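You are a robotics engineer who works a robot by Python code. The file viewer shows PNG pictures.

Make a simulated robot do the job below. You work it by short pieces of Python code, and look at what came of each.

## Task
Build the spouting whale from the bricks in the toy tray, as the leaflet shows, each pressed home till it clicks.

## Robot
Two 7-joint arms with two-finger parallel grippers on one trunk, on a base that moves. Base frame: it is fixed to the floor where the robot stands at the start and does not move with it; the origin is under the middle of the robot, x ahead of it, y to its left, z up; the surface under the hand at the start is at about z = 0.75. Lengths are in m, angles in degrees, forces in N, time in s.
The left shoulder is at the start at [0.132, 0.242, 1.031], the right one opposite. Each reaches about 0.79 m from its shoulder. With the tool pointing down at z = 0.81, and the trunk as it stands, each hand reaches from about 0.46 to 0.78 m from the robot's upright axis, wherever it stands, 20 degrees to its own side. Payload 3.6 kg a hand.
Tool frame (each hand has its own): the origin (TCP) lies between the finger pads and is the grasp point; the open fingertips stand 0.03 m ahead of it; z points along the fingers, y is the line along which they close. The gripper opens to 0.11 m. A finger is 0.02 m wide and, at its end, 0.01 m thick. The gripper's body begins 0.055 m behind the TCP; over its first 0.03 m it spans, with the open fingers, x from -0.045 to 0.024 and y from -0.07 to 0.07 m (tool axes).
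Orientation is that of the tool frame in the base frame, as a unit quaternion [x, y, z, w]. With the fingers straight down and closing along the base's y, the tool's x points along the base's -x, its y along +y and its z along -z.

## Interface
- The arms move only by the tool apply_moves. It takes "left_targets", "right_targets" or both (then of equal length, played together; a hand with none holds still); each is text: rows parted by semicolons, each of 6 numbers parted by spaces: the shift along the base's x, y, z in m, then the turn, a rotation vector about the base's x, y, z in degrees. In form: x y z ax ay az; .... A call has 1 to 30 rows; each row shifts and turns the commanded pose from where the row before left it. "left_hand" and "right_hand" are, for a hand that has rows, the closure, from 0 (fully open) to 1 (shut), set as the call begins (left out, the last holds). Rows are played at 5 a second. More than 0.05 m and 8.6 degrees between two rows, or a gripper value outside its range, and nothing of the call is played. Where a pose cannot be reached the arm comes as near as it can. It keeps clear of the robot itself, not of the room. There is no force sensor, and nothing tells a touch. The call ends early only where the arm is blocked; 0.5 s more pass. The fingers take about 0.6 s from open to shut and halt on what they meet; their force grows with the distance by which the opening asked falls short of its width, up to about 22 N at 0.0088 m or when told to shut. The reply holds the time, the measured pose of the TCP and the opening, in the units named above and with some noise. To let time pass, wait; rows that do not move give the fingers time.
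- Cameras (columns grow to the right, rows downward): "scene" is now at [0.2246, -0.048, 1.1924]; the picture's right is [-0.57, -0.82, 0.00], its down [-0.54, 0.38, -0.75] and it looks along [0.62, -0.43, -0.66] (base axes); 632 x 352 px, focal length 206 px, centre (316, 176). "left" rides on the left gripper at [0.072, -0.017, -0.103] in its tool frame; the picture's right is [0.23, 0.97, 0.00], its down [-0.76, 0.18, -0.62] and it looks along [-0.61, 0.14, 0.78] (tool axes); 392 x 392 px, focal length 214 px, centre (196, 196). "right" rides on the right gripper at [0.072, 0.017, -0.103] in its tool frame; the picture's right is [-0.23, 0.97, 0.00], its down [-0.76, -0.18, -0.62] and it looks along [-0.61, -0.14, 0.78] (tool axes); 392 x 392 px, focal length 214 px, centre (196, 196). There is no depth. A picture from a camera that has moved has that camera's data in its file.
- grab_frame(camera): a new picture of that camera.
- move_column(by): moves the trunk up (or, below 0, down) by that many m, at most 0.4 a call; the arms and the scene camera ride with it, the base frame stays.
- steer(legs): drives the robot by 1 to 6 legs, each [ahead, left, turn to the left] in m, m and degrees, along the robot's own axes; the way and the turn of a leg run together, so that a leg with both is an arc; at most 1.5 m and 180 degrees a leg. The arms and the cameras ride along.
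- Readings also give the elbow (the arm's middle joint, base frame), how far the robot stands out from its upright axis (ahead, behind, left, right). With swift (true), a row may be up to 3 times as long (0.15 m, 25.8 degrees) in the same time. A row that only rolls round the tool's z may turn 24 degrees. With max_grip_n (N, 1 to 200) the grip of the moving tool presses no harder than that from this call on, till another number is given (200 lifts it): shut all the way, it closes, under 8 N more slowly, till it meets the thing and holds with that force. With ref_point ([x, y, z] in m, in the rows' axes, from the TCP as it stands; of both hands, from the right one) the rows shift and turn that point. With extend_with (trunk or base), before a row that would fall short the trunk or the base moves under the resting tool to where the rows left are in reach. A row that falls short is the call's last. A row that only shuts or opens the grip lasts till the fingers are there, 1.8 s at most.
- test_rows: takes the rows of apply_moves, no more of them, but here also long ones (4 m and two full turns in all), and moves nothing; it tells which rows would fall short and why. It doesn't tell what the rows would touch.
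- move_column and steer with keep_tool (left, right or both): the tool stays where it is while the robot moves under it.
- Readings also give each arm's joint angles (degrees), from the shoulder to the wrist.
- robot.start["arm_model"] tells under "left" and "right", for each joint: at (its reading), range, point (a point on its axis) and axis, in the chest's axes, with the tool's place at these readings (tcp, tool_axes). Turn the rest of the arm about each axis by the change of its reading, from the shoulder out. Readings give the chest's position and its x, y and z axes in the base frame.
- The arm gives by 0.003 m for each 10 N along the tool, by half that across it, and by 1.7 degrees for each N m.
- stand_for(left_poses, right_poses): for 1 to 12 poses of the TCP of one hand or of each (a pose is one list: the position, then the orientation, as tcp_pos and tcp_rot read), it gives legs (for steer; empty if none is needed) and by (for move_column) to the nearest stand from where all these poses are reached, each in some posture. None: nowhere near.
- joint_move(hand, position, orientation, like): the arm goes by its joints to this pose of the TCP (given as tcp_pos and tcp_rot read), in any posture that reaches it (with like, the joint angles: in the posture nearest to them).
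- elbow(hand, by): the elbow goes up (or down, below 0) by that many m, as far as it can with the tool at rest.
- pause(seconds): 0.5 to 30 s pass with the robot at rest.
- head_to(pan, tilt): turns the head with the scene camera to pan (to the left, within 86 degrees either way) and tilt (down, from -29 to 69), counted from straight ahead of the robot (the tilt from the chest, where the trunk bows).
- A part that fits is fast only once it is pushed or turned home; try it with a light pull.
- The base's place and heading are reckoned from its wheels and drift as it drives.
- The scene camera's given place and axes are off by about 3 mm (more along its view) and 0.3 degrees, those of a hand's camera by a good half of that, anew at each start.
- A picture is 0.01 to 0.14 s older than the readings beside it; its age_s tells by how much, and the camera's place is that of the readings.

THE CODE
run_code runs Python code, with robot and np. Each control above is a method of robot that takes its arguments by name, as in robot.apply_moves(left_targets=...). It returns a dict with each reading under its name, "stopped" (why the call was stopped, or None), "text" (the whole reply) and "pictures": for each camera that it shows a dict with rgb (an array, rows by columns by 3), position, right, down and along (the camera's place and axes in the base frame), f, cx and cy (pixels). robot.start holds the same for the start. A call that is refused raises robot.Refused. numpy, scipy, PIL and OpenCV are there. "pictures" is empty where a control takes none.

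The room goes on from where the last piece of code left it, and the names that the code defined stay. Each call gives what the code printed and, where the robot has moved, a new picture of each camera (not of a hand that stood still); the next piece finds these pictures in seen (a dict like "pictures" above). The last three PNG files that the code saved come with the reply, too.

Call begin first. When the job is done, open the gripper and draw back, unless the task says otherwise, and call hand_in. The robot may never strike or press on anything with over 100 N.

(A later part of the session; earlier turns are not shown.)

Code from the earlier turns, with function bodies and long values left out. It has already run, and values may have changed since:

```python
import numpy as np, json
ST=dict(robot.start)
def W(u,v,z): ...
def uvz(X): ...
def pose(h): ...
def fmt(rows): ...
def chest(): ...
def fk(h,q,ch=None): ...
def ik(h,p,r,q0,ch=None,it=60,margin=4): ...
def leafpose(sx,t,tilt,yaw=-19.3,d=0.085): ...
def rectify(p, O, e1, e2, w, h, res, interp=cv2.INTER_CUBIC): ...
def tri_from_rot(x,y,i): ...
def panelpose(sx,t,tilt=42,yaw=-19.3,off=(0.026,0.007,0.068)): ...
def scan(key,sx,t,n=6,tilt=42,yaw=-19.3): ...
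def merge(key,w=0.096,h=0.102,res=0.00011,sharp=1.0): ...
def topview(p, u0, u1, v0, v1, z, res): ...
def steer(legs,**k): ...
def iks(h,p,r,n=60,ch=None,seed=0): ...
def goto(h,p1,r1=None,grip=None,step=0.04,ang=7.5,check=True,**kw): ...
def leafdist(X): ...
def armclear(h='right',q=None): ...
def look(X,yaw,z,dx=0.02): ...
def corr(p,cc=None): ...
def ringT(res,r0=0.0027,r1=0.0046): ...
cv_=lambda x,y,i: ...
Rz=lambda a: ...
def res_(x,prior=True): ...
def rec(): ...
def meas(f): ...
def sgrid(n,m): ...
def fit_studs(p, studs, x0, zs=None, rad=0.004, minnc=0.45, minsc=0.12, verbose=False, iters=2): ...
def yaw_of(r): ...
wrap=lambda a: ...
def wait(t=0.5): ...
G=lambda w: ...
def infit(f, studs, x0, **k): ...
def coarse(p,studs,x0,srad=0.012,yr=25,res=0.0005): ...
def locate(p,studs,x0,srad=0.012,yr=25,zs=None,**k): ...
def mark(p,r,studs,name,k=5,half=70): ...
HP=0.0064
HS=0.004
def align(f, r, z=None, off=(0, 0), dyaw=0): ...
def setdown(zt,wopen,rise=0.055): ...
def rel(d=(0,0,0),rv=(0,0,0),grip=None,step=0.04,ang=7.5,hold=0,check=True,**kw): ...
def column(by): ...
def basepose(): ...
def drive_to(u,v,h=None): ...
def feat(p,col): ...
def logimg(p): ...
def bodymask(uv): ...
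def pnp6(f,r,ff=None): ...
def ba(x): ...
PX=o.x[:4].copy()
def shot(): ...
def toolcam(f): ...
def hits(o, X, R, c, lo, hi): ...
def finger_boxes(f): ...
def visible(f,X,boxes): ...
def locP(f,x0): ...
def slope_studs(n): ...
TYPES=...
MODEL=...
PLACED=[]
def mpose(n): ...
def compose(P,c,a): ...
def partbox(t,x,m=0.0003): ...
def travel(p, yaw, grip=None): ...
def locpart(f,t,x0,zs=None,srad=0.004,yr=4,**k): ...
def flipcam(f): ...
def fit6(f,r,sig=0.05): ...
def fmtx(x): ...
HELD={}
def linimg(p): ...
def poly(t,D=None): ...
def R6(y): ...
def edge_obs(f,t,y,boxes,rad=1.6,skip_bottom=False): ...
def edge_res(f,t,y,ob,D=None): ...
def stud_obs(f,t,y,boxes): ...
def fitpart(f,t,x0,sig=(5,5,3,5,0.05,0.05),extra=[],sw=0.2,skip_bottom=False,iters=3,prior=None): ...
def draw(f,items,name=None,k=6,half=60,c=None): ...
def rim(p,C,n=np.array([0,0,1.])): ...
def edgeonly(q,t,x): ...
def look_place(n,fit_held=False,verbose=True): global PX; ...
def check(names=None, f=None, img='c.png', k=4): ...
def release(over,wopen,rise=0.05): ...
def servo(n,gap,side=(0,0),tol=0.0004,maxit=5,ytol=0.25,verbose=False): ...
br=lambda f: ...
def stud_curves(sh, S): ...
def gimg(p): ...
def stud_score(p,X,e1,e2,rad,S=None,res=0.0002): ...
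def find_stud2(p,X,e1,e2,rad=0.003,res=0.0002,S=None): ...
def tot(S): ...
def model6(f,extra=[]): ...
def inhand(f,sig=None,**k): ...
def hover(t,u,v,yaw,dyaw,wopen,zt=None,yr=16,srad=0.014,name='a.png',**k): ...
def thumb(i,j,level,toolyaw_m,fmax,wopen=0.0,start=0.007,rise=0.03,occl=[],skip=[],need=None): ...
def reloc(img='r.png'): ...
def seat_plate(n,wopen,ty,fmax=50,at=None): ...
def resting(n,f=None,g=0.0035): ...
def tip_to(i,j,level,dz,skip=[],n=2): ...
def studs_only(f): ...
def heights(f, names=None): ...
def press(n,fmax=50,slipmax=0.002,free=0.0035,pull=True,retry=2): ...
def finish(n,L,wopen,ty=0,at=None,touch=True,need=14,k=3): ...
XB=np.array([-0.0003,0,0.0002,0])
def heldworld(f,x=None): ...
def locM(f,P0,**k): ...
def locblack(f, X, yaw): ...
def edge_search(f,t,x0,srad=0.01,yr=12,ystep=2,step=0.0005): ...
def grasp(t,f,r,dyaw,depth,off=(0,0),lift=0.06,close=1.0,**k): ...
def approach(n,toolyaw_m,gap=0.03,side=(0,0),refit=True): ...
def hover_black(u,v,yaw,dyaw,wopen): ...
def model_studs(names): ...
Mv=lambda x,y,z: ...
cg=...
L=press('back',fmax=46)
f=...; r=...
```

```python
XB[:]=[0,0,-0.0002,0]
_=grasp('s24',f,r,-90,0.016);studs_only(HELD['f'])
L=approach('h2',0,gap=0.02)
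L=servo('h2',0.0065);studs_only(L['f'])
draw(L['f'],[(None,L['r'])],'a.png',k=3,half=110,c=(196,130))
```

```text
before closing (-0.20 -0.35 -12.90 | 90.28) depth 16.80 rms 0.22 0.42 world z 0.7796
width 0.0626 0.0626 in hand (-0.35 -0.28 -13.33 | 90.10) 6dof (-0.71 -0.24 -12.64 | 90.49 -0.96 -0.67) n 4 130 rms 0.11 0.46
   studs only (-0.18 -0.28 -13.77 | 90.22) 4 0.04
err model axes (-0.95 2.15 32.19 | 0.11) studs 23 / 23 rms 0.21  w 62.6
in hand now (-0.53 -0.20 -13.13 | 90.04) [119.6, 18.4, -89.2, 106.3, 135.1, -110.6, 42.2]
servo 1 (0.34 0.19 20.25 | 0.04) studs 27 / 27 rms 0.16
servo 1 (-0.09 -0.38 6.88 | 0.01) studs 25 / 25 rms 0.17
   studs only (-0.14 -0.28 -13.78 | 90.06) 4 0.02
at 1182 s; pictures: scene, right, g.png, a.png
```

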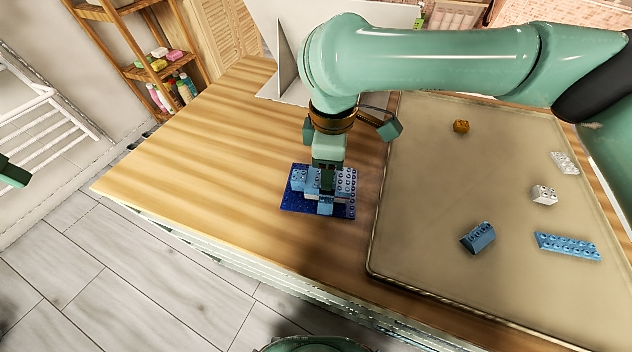

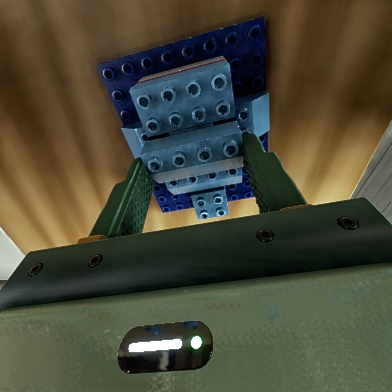

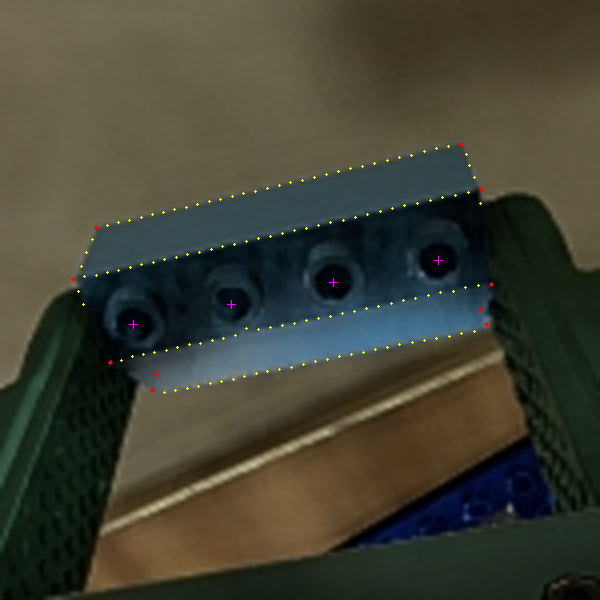

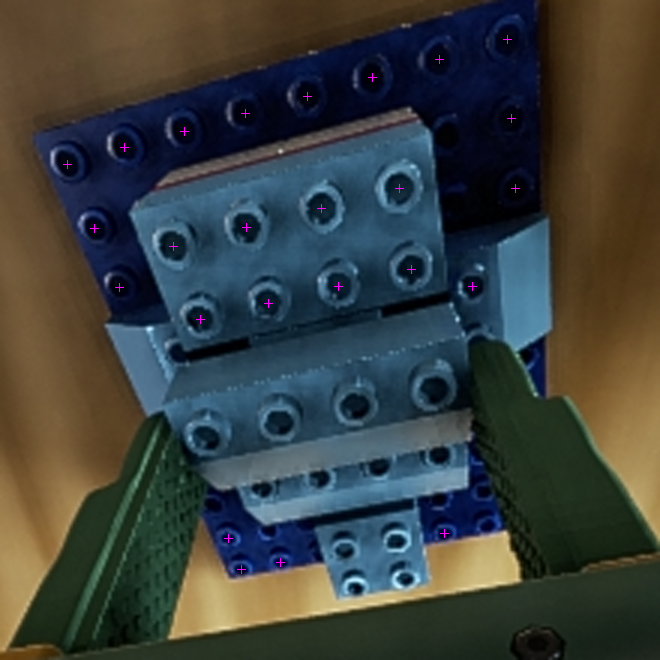

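```python
HELD['x'][0]+=0.00015;HELD['x'][2]-=0.0003
L=press('h2',fmax=46)
if L['ok']:
    finish('h2',L,0.074,ty=0,at=(3.1,3.5),need=32)
    f,r=hover('s24',0.925,-0.10,123.7,90,0.078,zt=0.836,yr=12,srad=0.014)
```

```text
6.6/0N(0.1,-0.4) 6.0/1N(0.1,0.2) 4.7/0N(0.4,0.2) 4.3/2N(0.5,-0.2) 3.7/4N(0.1,-0.1) 3.6/7N(0.1,-0.2) 3.3/11N 3.2/16N 3.2/20N 3.0/25N 2.9/29N 2.7/34N 0.2/30N 0.2/34N
clicked (-0.03 -0.10 -0.25 | -0.25) slip 0.44
thumb (3.1, 3.5) 7.3/0N 5.6/-2N 4.6/-1N 3.4/-1N 1.8/-2N 1.7/1N 0.1/0N -0.0/4N 0.1/8N 0.0/13N 0.0/18N -0.1/23N -0.2/27N -0.2/32N | lateral [-0.2  0.4] studs 26
{'h2': '-0.36±0.27(4)'}
s24 uvz [ 0.9385 -0.0992  0.7785] yaw 121.5 n 4 115 rms 0.15 0.27 sc 0.63 [128.4, 82.4, -101.4, 141.6, 133.2, -112.4, 62.5]
at 1224 s; pictures: scene, right, c.png, a.png
```

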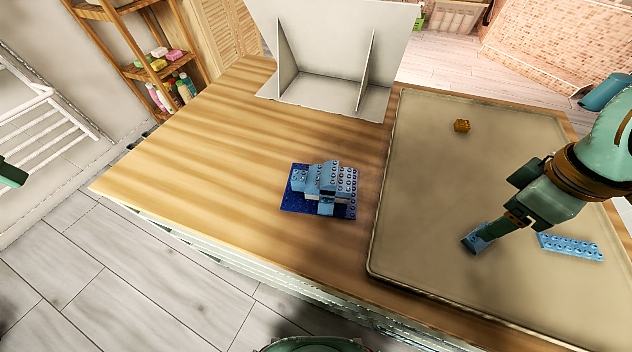

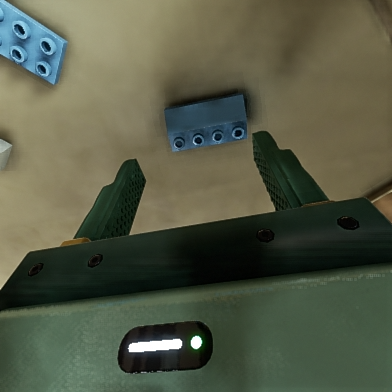

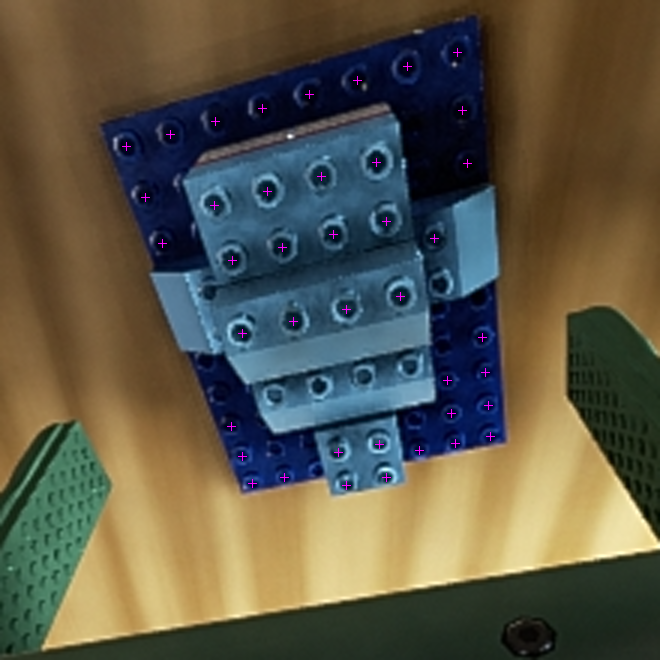

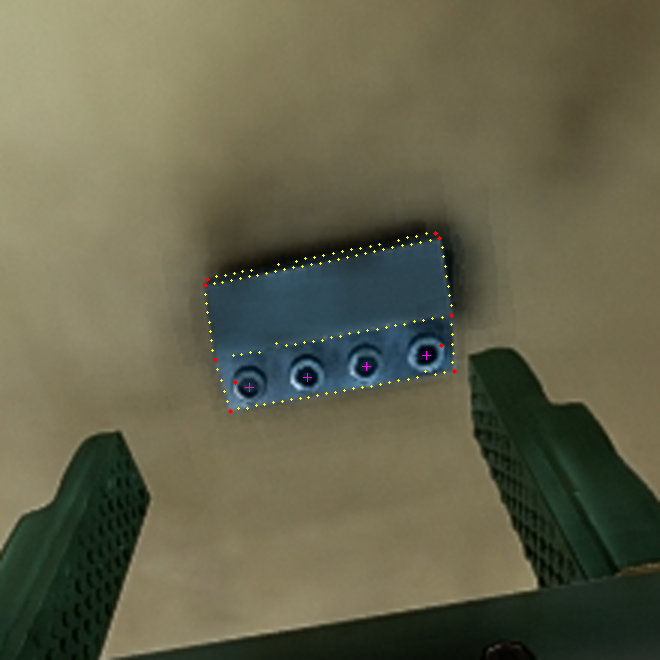

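```python
column(0.07)
f,r=hover('s24',0.9385,-0.099,121.5,90,0.078,zt=0.836,yr=6,srad=0.008,name=None)
_=grasp('s24',f,r,90,0.016);studs_only(HELD['f'])
L=approach('h1',0,gap=0.028,side=(-0.0018,0))
L=servo('h1',0.008,side=(-0.0015,0));studs_only(L['f'])
draw(L['f'],[(None,L['r'])],'a.png',k=3,half=110,c=(196,130))
```

```text
[1.1336, -0.7131, 1.0768] [-0.9644, -0.0082, -0.2641] [-0.19, 0.574] [0.444, 0.309, 0.514, 0.607]
s24 uvz [ 0.9387 -0.1002  0.7774] yaw 121.5 n 4 109 rms 0.16 0.35 sc 0.50 [82.4, 78.4, -75.9, 137.6, 114.5, -106.3, 61.3]
before closing (-0.21 0.61 -14.00 | -89.97) depth 15.70 rms 0.16 0.40 world z 0.7779
width 0.0626 0.0626 in hand (-0.23 -0.26 -13.65 | -89.97) 6dof (0.45 -0.08 -14.39 | -90.87 -1.52 -2.13) n 4 104 rms 0.18 0.35
   studs only (-0.71 -0.14 -12.88 | -90.02) 4 0.14
err model axes (0.46 -4.40 51.90 | 0.46) studs 22 / 23 rms 0.12  w 62.6
in hand now (-0.25 -0.25 -13.60 | -90.02) [93.6, 21.5, -74.5, 104.4, 128.6, -129.8, 44.9]
servo 2 (-1.37 0.02 28.61 | -0.20) studs 14 / 14 rms 0.09
servo 5 (-1.42 0.38 8.15 | -0.26) studs 11 / 11 rms 0.10
   studs only (0.11 -0.19 -13.76 | -89.97) 4 0.05
at 1246 s; pictures: scene, right, left, g.png, a.png
```

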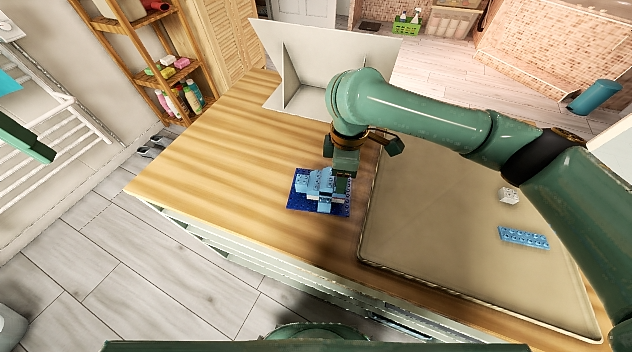

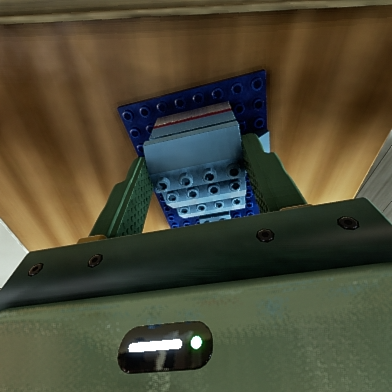

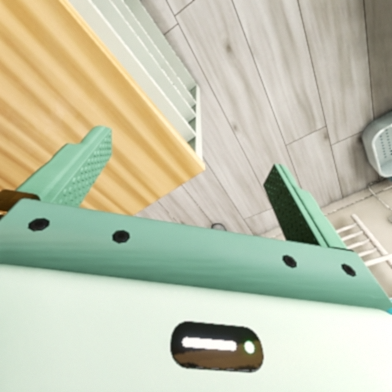

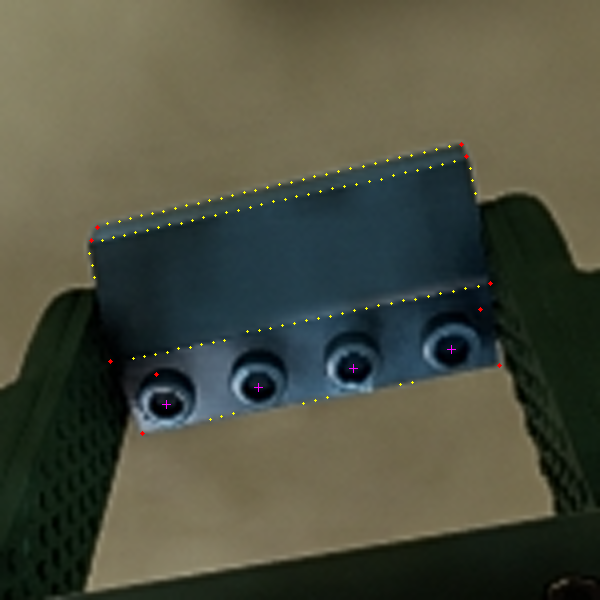

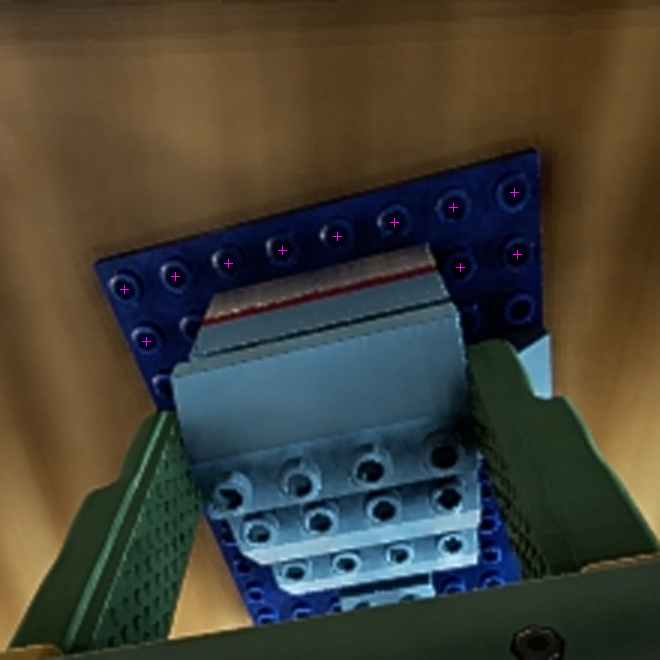

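```python
def partbox(t,x,m=0.0003):
    nx,ny,h,_=TYPES[t];return (Rz(x[3]),x[:3],[-nx*.008-m,-ny*.008-m,-h*HP-HS],[nx*.008+m,ny*.008+m,-HS+0.0005])
L=look_place('h1')
L=servo('h1',0.0064,side=(0.0,0))
L=press('h1',fmax=46)
if L['ok']: finish('h1',L,0.074,ty=0,at=(1.8,3.5),need=32)
```

```text
err model axes (-1.89 -0.35 8.32 | -0.05) studs 15 / 15 rms 0.14  w 62.6
servo 5 (-0.66 -0.00 6.19 | -0.04) studs 16 / 16 rms 0.16
6.2/0N(-0.6,-0.0) 5.7/2N(0.6,-0.3) 3.8/-1N(1.0,0.4) 3.4/1N(-0.2,0.0) 3.4/4N(-0.2,0.0) 2.6/5N(0.6,0.0) 2.5/8N(0.6,0.0) 2.3/12N 2.1/16N 2.0/21N 1.6/25N -0.4/23N -0.8/27N -1.0/31N
clicked (0.43 -0.10 -1.11 | 0.10) slip 0.09
thumb (1.8, 3.5) 7.0/0N 5.7/-0N 4.6/-0N 3.0/-1N 1.8/-1N 1.0/-0N -0.0/1N -0.2/4N -0.2/9N -0.2/14N -0.2/19N -0.3/23N -0.3/29N -0.2/34N | lateral [-0.1 -0.6] studs 17
{'h1': '0.50±0.32(4)'}
at 1290 s; pictures: scene, right, c.png
```

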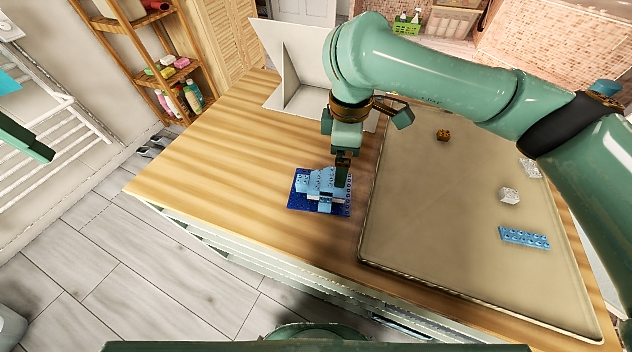

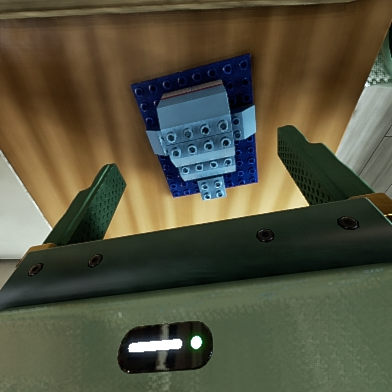

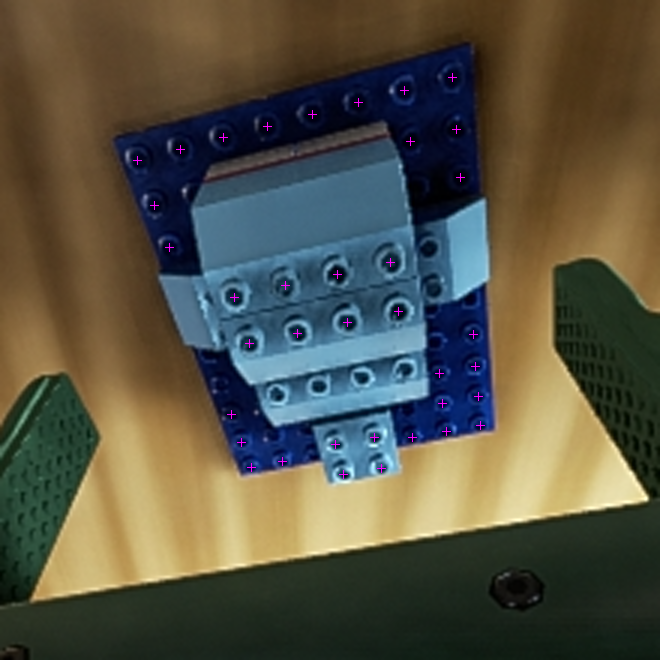

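```python
XB[:]=[-0.0002,0,0.0001,0]
f,r=hover('p26',0.886,0.051,76.2,90,0.108,zt=0.828,yr=8,srad=0.0075)
```

```text
p26 uvz [0.8824 0.0551 0.7662] yaw 77.1 n 6 51 rms 0.35 0.37 sc 0.32 [85.1, 97.4, -82.4, 120.3, 114.0, -93.5, 65.9]
at 1295 s; pictures: scene, right, a.png
```

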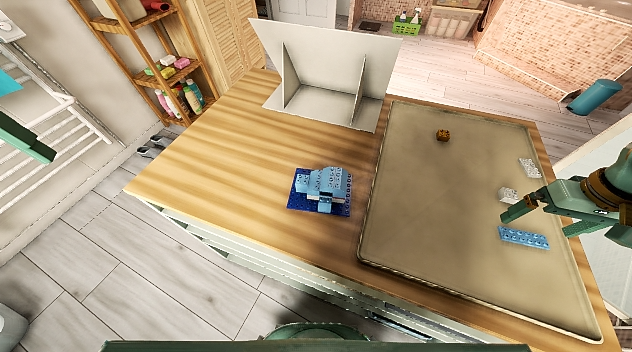

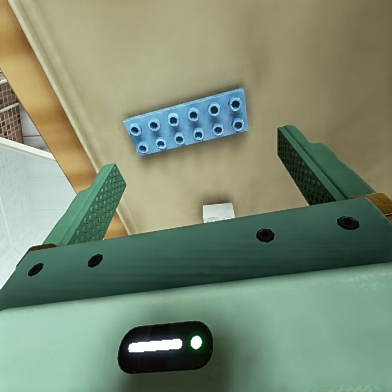

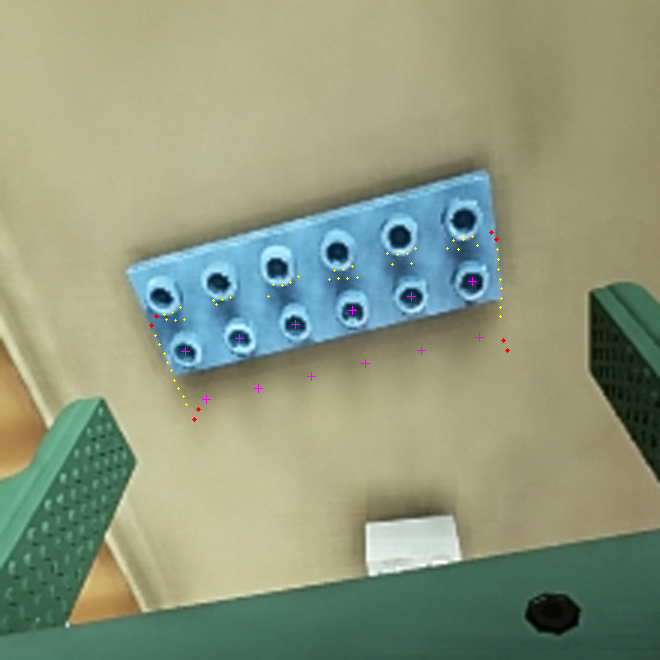

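```python
sc,x=coarse(f,sgrid(6,2),r['x'],0.02,4);r=fitpart(f,'p26',x,sig=(5,5,1.2,5,.05,.05))
print(sc,uvz(r['x'][:3]),np.degrees(r['x'][3]),r['n'],r['ne'],r['rms'],r['erms'])
assert r['n']==12
_=grasp('p26',f,r,90,0.0088,off=(0,-0.0075));a=studs_only(HELD['f'])
L=approach('tail',0,gap=0.022);a=studs_only(L['f'])
L=servo('tail',0.0068);a=studs_only(L['f'])
draw(L['f'],[(None,L['r'])],'a.png',k=3,half=120,c=(196,120))
```

```text
0.7492561 [0.8977 0.0569 0.7659] 77.20933713013673 12 137 0.178080588748093 0.3799975956427377
before closing (7.65 -0.30 -20.62 | -90.38) depth 9.08 rms 0.18 0.35 world z 0.7650
width 0.095 0.095 in hand (7.38 -0.28 -20.40 | -90.25) 6dof (7.17 -0.30 -19.94 | -90.14 -1.34 0.55) n 12 112 rms 0.22 0.22
   studs only (7.18 -0.28 -20.31 | -90.47) 12 0.15
err model axes (1.96 0.53 63.54 | -0.58) studs 29 / 29 rms 0.15  w 95.0
in hand now (7.67 -0.26 -20.79 | -90.25) [94.0, 2.3, -74.7, 86.1, 124.4, -130.3, 46.4]
servo 2 (0.22 0.29 22.02 | -0.08) studs 16 / 17 rms 0.13
   studs only (7.33 -0.06 -20.29 | -90.32) 12 0.13
servo 2 (-0.05 0.26 6.58 | -0.09) studs 16 / 16 rms 0.12
   studs only (7.40 -0.11 -20.38 | -90.38) 12 0.10
at 1313 s; pictures: scene, right, g.png, a.png
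```

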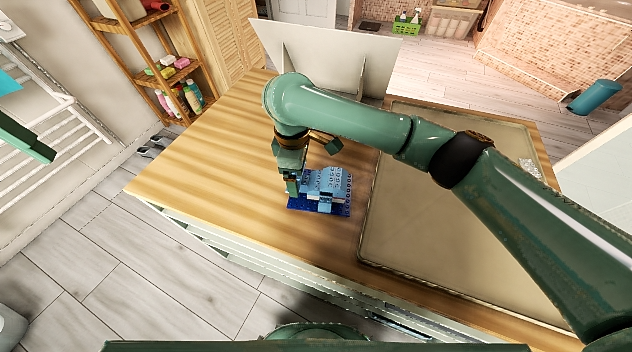

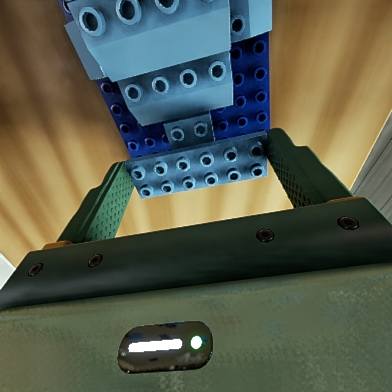

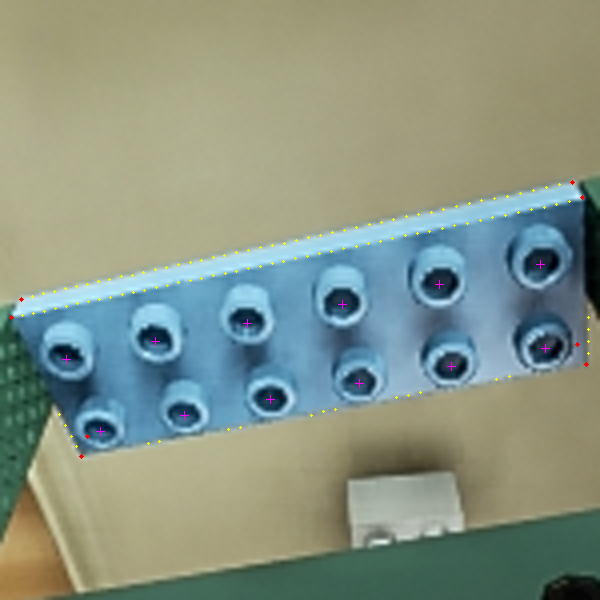

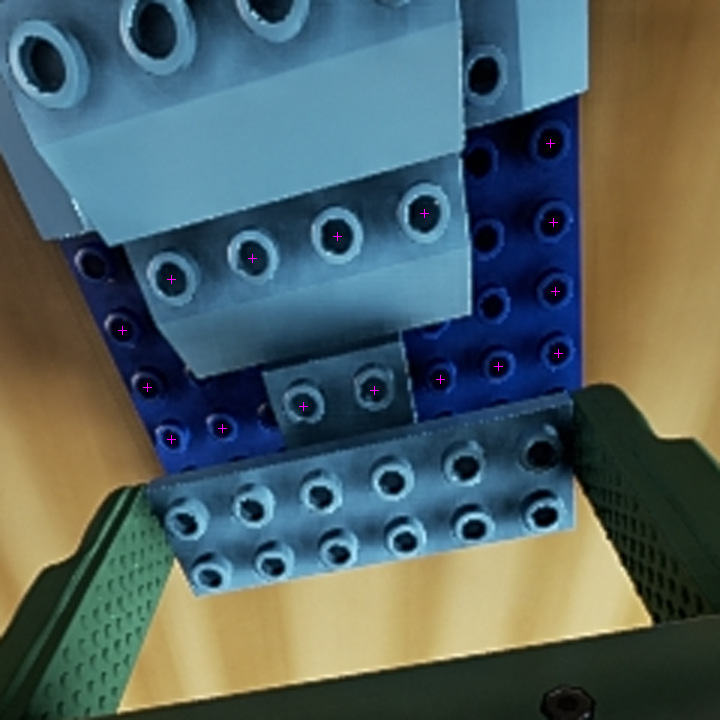

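```python
L=press('tail',fmax=22,slipmax=0.001)
if L['ok']: finish('tail',L,0.106,ty=0,at=(7.9,3.5),need=11)
```

```text
6.6/0N(-0.0,0.3) 6.1/2N(0.2,-0.2) 4.7/1N(0.3,-0.0) 3.5/-0N(-0.5,-0.1) 3.0/1N(0.0,-0.1) 2.5/3N(0.0,-0.2) 2.5/6N(0.0,-0.2) 0.4/4N(0.1,-0.2) -0.5/5N(0.1,-0.2) -0.4/8N(0.1,-0.2)
clicked (0.05 -0.15 -0.41 | -0.03) slip 0.01
thumb (7.9, 3.5) 7.2/0N 5.9/-0N 4.8/-0N 3.0/-2N 2.4/0N 1.2/0N 0.2/0N 0.1/4N 0.1/9N 0.0/14N | lateral [0.3 0.8] studs 16
{'tail': '-0.53±0.21(12)'}
at 1345 s; pictures: scene, right, c.png
```

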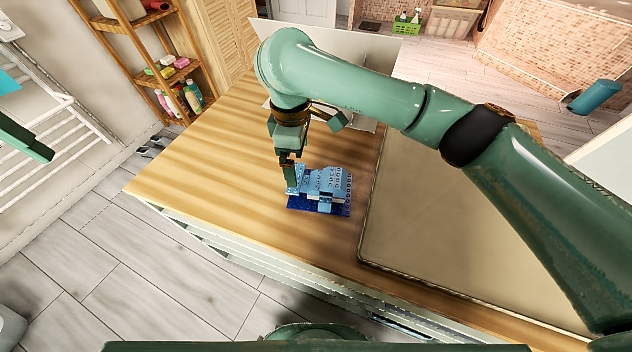

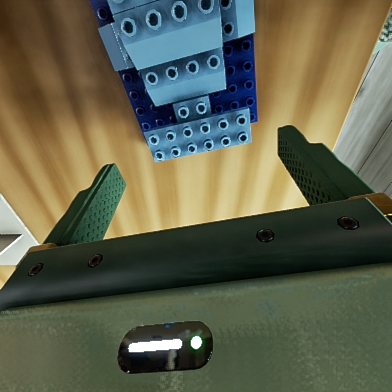

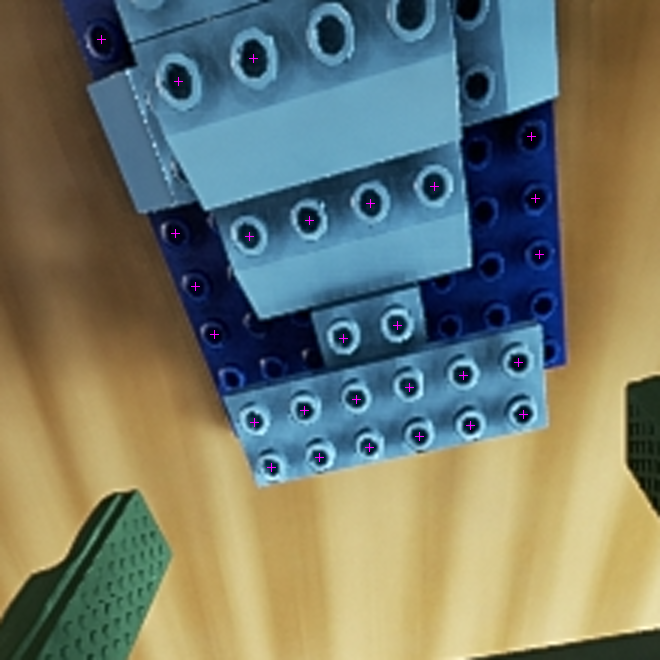

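```python
import inspect
print(PLACED, PX, XB)
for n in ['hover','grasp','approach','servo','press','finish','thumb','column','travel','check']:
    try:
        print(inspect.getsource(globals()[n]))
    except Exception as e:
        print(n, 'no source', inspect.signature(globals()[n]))
print(pose())
```

```text
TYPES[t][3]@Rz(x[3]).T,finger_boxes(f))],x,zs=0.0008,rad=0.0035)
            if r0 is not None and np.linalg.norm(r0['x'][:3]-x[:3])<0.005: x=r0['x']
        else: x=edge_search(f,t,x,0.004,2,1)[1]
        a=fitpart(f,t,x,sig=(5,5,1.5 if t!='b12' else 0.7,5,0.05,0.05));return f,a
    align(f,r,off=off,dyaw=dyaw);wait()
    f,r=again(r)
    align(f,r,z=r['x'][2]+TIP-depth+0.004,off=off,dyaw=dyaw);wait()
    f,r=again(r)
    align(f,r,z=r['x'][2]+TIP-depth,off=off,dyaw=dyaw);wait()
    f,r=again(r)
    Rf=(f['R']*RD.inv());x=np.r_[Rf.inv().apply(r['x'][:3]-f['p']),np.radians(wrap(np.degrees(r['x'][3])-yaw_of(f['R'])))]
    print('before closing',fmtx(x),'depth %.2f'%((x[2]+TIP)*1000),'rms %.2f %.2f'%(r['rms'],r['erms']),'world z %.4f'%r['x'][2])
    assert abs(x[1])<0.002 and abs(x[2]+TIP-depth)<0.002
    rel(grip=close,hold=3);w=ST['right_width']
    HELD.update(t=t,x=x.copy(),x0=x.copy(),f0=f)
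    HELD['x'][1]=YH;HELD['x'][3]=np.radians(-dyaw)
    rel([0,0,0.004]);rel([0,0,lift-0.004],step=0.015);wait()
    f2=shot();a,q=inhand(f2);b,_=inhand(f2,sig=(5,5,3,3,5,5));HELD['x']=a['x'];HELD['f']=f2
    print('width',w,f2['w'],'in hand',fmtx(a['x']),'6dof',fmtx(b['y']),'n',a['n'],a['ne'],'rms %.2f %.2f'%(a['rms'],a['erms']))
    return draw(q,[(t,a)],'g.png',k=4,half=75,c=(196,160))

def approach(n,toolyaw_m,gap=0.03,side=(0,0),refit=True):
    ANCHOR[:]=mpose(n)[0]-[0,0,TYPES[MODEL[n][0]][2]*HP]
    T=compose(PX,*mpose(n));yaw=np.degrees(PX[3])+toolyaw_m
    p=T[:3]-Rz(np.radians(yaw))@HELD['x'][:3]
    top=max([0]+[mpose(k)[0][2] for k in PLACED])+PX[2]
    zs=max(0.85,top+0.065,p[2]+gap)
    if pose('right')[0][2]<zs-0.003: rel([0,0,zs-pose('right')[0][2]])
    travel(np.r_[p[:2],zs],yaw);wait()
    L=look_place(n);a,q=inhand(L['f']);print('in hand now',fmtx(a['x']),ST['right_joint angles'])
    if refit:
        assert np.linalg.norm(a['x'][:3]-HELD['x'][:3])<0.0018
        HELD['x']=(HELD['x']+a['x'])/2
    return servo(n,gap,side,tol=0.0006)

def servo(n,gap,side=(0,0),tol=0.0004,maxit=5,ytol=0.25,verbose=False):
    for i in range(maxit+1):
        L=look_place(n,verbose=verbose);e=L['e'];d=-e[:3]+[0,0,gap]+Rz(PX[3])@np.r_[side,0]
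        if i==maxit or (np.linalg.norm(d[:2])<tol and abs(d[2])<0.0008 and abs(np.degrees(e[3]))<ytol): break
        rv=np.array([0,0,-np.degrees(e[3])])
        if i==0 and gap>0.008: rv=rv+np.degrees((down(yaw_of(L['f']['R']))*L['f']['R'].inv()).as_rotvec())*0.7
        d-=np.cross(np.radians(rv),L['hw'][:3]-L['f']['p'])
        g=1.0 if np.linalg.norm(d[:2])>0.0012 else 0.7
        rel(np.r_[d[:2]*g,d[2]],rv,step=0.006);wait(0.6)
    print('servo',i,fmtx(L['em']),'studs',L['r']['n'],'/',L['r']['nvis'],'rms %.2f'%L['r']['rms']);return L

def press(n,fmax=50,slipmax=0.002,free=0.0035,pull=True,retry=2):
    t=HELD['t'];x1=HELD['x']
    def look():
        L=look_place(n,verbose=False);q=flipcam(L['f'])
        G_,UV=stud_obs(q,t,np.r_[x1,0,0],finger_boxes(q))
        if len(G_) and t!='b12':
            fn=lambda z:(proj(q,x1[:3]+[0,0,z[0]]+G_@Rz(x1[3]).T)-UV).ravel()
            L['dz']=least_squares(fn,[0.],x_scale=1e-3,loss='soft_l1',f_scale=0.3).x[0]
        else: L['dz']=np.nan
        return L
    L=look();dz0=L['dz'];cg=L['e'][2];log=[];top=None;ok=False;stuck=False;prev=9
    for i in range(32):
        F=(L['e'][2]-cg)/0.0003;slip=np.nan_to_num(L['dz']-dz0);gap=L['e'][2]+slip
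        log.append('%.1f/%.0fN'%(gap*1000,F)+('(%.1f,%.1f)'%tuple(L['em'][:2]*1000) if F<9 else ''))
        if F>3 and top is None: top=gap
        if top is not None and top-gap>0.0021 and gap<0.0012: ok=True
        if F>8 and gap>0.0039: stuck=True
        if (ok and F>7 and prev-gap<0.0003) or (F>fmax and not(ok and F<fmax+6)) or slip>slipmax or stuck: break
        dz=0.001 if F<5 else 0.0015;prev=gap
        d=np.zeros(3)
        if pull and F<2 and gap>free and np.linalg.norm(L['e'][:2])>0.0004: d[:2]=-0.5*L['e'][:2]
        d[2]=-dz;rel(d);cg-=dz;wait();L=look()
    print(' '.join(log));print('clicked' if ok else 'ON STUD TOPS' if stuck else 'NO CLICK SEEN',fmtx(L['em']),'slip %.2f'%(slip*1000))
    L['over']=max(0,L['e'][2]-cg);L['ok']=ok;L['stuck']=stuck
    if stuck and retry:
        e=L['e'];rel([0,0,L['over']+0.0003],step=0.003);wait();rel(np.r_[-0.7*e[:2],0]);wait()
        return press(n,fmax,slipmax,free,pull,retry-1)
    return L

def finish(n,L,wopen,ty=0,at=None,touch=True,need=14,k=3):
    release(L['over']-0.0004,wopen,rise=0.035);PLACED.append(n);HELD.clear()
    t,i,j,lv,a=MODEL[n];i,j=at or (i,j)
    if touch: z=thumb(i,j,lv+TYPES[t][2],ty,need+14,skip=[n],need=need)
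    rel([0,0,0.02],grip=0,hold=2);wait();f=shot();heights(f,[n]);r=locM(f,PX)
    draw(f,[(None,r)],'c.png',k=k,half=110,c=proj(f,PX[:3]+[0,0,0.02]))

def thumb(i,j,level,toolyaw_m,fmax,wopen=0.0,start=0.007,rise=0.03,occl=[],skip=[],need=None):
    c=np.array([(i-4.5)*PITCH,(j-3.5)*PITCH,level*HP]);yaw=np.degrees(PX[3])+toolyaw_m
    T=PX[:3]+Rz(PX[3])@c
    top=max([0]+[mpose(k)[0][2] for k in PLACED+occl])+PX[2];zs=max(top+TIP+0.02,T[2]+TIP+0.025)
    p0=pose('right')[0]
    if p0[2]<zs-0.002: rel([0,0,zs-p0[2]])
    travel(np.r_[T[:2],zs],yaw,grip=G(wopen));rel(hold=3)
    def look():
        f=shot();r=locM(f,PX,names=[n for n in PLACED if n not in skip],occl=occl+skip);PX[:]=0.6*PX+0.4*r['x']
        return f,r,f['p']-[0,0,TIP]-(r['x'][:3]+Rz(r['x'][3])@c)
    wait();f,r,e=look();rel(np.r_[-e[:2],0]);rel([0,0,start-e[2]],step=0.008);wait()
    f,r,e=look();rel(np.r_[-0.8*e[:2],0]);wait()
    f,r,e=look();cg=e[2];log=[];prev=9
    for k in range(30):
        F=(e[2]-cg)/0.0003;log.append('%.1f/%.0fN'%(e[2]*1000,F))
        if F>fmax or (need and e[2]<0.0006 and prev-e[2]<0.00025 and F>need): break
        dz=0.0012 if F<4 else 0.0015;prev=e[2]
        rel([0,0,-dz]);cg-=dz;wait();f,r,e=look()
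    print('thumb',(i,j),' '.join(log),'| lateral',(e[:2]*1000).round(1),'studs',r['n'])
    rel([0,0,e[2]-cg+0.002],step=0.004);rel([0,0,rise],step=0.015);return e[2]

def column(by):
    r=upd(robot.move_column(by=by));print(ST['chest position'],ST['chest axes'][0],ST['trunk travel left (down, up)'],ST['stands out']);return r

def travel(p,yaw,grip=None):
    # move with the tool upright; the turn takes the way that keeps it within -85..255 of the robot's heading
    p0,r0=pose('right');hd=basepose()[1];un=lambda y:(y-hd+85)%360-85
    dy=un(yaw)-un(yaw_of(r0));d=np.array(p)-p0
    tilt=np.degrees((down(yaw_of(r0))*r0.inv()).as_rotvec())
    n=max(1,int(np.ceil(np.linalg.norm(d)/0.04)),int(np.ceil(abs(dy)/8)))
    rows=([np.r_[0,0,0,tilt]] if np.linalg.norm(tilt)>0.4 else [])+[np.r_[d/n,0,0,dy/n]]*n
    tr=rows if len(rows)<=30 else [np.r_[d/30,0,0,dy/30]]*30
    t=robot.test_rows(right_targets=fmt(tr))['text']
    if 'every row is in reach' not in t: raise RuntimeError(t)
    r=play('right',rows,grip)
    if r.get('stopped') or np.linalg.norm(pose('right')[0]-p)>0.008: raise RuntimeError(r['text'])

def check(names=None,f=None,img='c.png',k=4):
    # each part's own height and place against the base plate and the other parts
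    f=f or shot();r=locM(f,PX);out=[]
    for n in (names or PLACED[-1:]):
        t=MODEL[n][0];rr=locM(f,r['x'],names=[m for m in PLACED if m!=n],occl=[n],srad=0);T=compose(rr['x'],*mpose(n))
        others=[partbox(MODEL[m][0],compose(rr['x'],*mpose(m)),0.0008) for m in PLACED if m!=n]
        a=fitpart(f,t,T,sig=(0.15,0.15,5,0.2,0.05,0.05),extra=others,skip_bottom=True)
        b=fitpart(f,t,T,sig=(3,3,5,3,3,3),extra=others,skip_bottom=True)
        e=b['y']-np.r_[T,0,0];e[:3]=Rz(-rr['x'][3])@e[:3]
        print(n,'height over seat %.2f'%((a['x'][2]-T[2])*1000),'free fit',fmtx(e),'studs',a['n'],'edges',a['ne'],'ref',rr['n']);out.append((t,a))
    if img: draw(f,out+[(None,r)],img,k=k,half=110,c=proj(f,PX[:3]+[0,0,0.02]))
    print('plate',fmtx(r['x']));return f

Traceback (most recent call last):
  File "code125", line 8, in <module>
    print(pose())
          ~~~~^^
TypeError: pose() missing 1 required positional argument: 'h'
at 1345 s; pictures: none, as the robot has not moved
```

```python
print(PLACED, PX, XB)
print(pose('right')[0], uvz(pose('right')[0]))
XB[:]=[-0.0003,0,0.0002,0]
f,r=hover('b22',0.79,0.038,160.7,0,0.046,zt=0.835)
```

```text
['wA', 'wB', 'wC', 't1', 'f2', 'f1', 'pA', 'pB', 'red', 'mid', 't2', 'e2', 'e1', 'nose', 'back', 'h2', 'h1', 'tail'] [ 0.7402 -0.7047  0.7608 -1.7058] [-0.0002  0.      0.0001  0.    ]
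[ 0.7332 -0.7579  0.8872] [ 0.9425 -0.473   0.8872]
b22 uvz [0.7892 0.0371 0.7787] yaw 160.7 n 4 46 rms 0.12 0.29 sc 0.67 [82.8, 81.8, -72.8, 99.0, 118.4, -103.1, 69.0]
at 1349 s; pictures: scene, right, a.png
```

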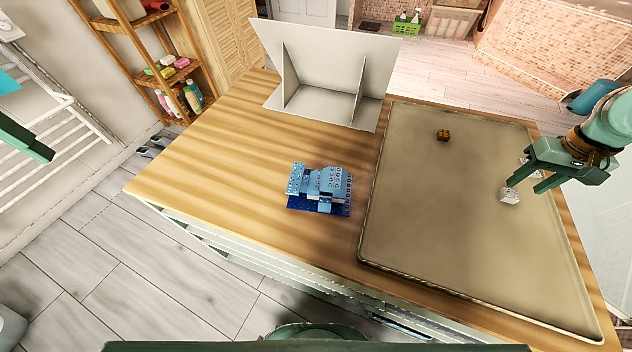

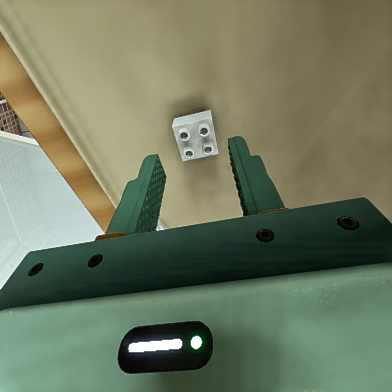

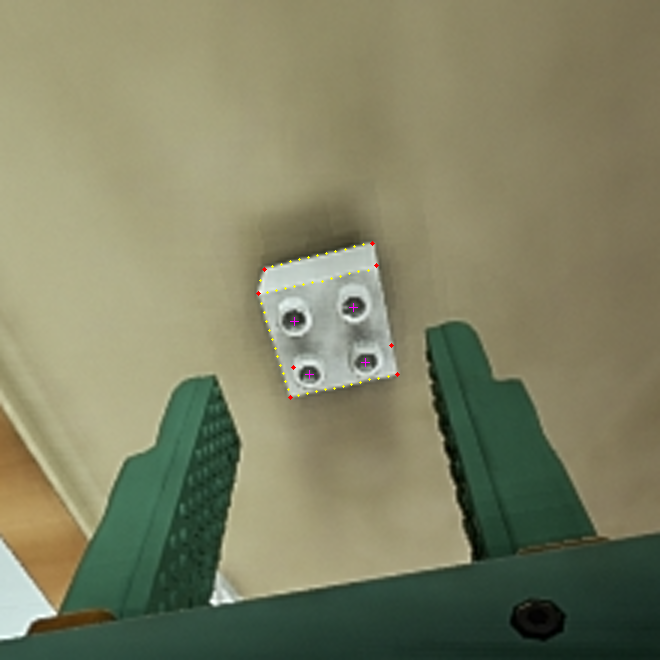

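```python
grasp('b22',f,r,0,0.0152)
L=approach('sp1',0,gap=0.02)
```

```text
before closing (-0.55 -0.15 -14.00 | 0.15) depth 15.70 rms 0.15 0.26 world z 0.7778
width 0.0308 0.0308 in hand (-0.89 -0.31 -13.77 | -0.00) 6dof (-0.65 -0.40 -14.15 | -0.17 -0.10 0.79) n 4 39 rms 0.18 0.25
err model axes (-0.80 -0.40 30.34 | 0.00) studs 18 / 18 rms 0.18  w 30.8
in hand now (-1.10 -0.27 -13.38 | -0.01) [92.9, 18.7, -74.0, 103.0, 128.1, -130.7, 47.0]
servo 3 (-0.50 -0.17 19.63 | 0.01) studs 16 / 16 rms 0.20
at 1365 s; pictures: scene, right, g.png
```

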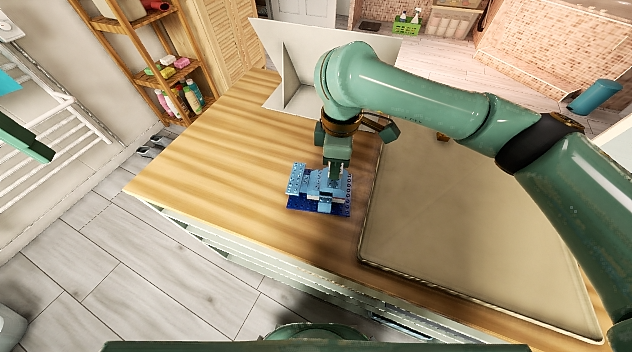

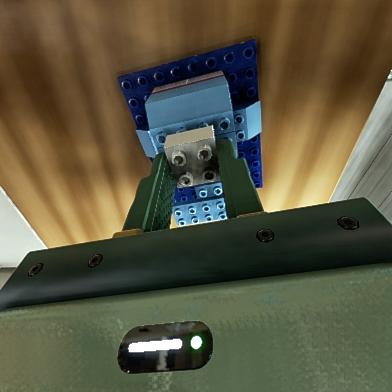

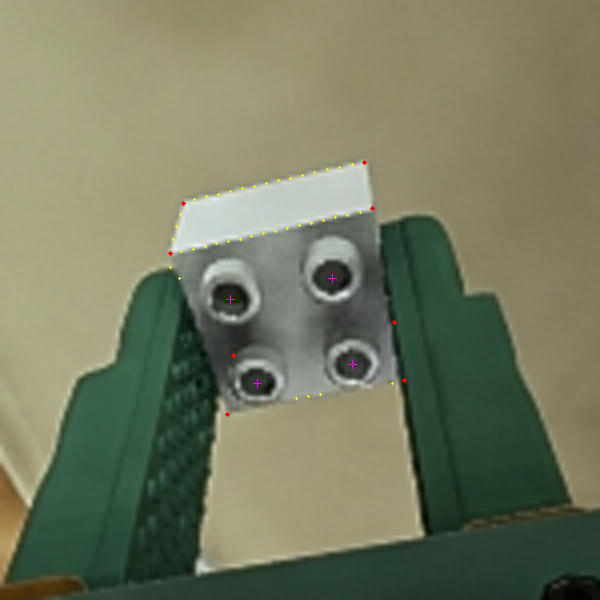

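```python
print(MODEL)
L=servo('sp1',0.0065)
L=press('sp1',fmax=32)
```

```text
{'wA': ('b24', 2.5, 2.5, 0, 0), 'wB': ('b24', 2.5, 4.5, 0, 0), 'wC': ('b24', 5.5, 3.5, 0, 90), 't1': ('b22', 7.5, 3.5, 0, 0), 'f1': ('s22', 3.5, 0.5, 0, 0), 'f2': ('s22', 3.5, 6.5, 0, 180), 'pA': ('p24', 4.5, 2.5, 3, 0), 'pB': ('p24', 4.5, 4.5, 3, 0), 'red': ('p24', 1.5, 3.5, 3, 90), 'mid': ('b22', 3.5, 3.5, 4, 0), 't2': ('b22', 7.5, 3.5, 3, 0), 'e1': ('b12', 3.5, 2, 4, 0), 'e2': ('b12', 3.5, 5, 4, 0), 'nose': ('b24', 1.5, 3.5, 4, 90), 'back': ('s24', 5.5, 3.5, 4, 90), 'h1': ('s24', 1.5, 3.5, 7, -90), 'h2': ('s24', 3.5, 3.5, 7, 90), 'tail': ('p26', 8.5, 3.5, 6, 90), 'sp1': ('b22', 2.5, 3.5, 10, 0), 'sp2': ('p24', 2.5, 3.5, 13, 90)}
servo 5 (-0.18 0.15 6.53 | -0.09) studs 13 / 13 rms 0.13
6.6/0N(-0.2,0.1) 5.1/-1N(0.0,0.1) 4.4/-0N(0.3,-0.4) 3.9/1N(-0.0,-0.1) 3.5/3N(0.1,0.0) 3.4/6N(0.1,0.2) 2.9/9N 2.7/14N 0.7/12N 0.1/15N 0.1/20N
clicked (0.17 -0.06 0.10 | -0.09) slip -0.01
at 1379 s; pictures: scene, right
```

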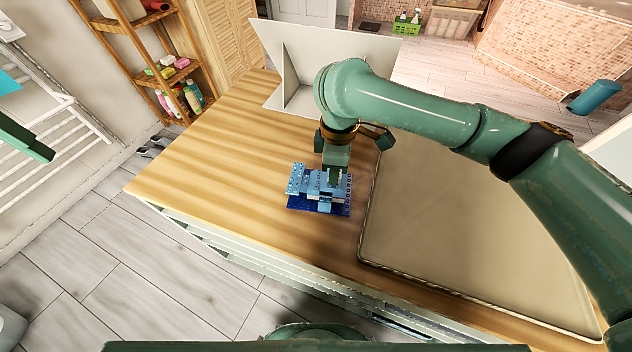

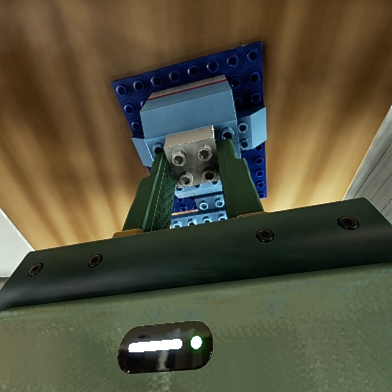

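```python
finish('sp1',L,0.042,need=22)
```

```text
thumb (2.5, 3.5) 7.1/0N 5.5/-2N 4.5/-1N 3.3/-1N 2.3/-0N 0.8/-1N -0.2/-0N -0.3/3N -0.3/7N -0.3/12N -0.3/17N -0.4/22N -0.4/27N | lateral [ 0.1 -0.6] studs 19
{'sp1': '-0.10±0.34(4)'}
at 1404 s; pictures: scene, right, c.png
```

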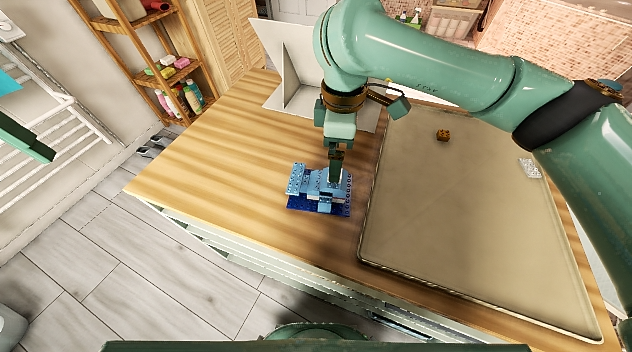

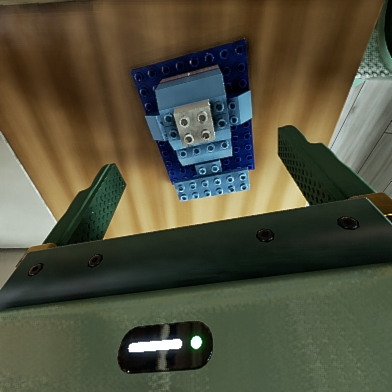

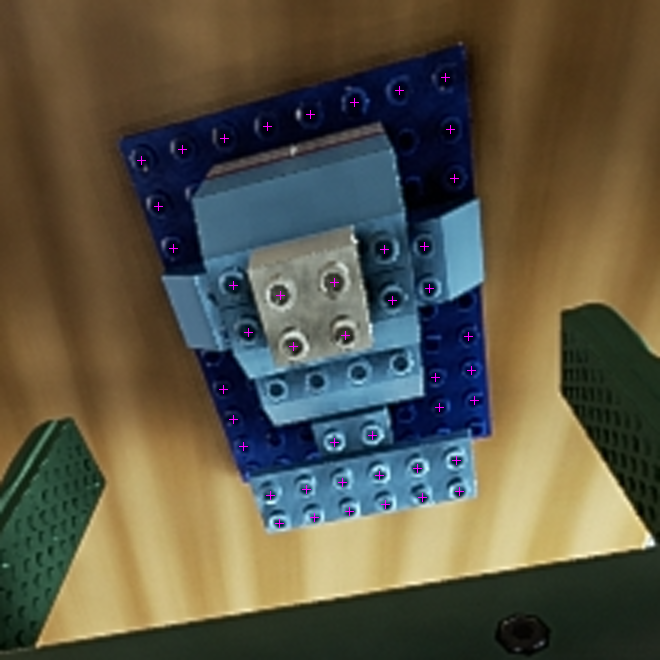

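```python
print(pose('right')[0], uvz(pose('left')[0]), pose('left')[0])
p=W(0.80,-0.05,0.97)
rel([0,0,0.97-pose('right')[0][2]])
travel(p,200)
column(-0.07)
print(uvz(pose('right')[0]),uvz(pose('left')[0]),ST['right_joint angles'],basepose())
def testpose(u,v,z,yaw):
    p0,r0=pose('right');hd=basepose()[1];un=lambda y:(y-hd+85)%360-85
    dy=un(yaw)-un(yaw_of(r0));d=W(u,v,z)-p0
    return robot.test_rows(right_targets=fmt([np.r_[d/12,0,0,dy/12]]*12))['text']
for y in (82,262):
    for z in (0.835,0.787):
        print(y,z,testpose(0.657,0.11,z,y)[:400])
```

```text
[ 0.7445 -0.6742  0.9249] [ 1.1983 -0.7827  1.0395] [ 0.8723 -1.1348  1.0395]
[1.1025, -0.7122, 1.0058] [-0.9359, -0.008, -0.3522] [-0.12, 0.644] [0.535, 0.309, 0.505, 0.606]
[ 0.8015 -0.0479  0.9028] [ 1.2    -0.782   0.9698] [110.2, 76.7, -71.8, 110.6, 147.3, -135.9, 66.1] (array([ 1.2261, -0.7147,  0.    ]), -179.5)
82 0.835 right hand would fall short: row 11, 12 (row 11: joint 6, 7 at its end (1 is at the shoulder); short by 0.009 m and 8.0 degrees; another posture of the arm reaches the last pose; with extend_with the robot looks for a place from which the rows are in reach)
82 0.787 right hand would fall short: row 11, 12 (row 11: joint 6, 7 at its end (1 is at the shoulder); short by 0.014 m and 13.0 degrees; another posture of the arm reaches the last pose; with extend_with the robot looks for a place from which the rows are in reach)
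262 0.835 every row is in reach
262 0.787 every row is in reach
at 1409 s; pictures: scene, right, left
```

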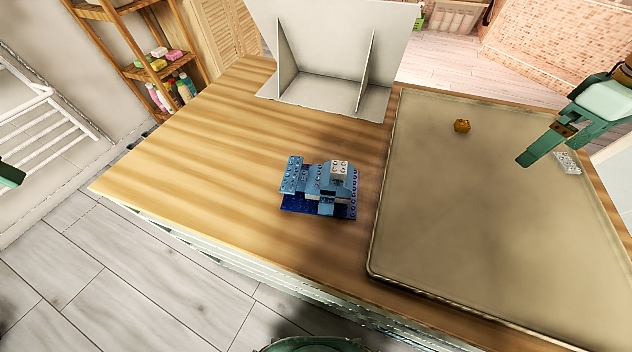

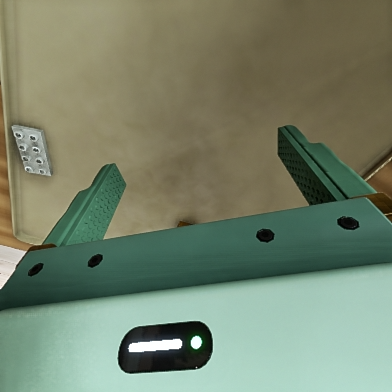

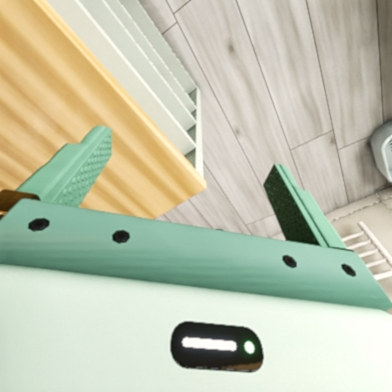

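```python
f,r=hover('p24',0.657,0.11,172,90,0.078,zt=0.835,srad=0.02)
```

```text
p24 uvz [0.6605 0.1138 0.7664] yaw 174.6 n 8 86 rms 0.08 0.18 sc 0.67 [88.9, 62.7, -44.0, 56.2, 115.8, -133.9, -45.7]
at 1413 s; pictures: scene, right, a.png
```

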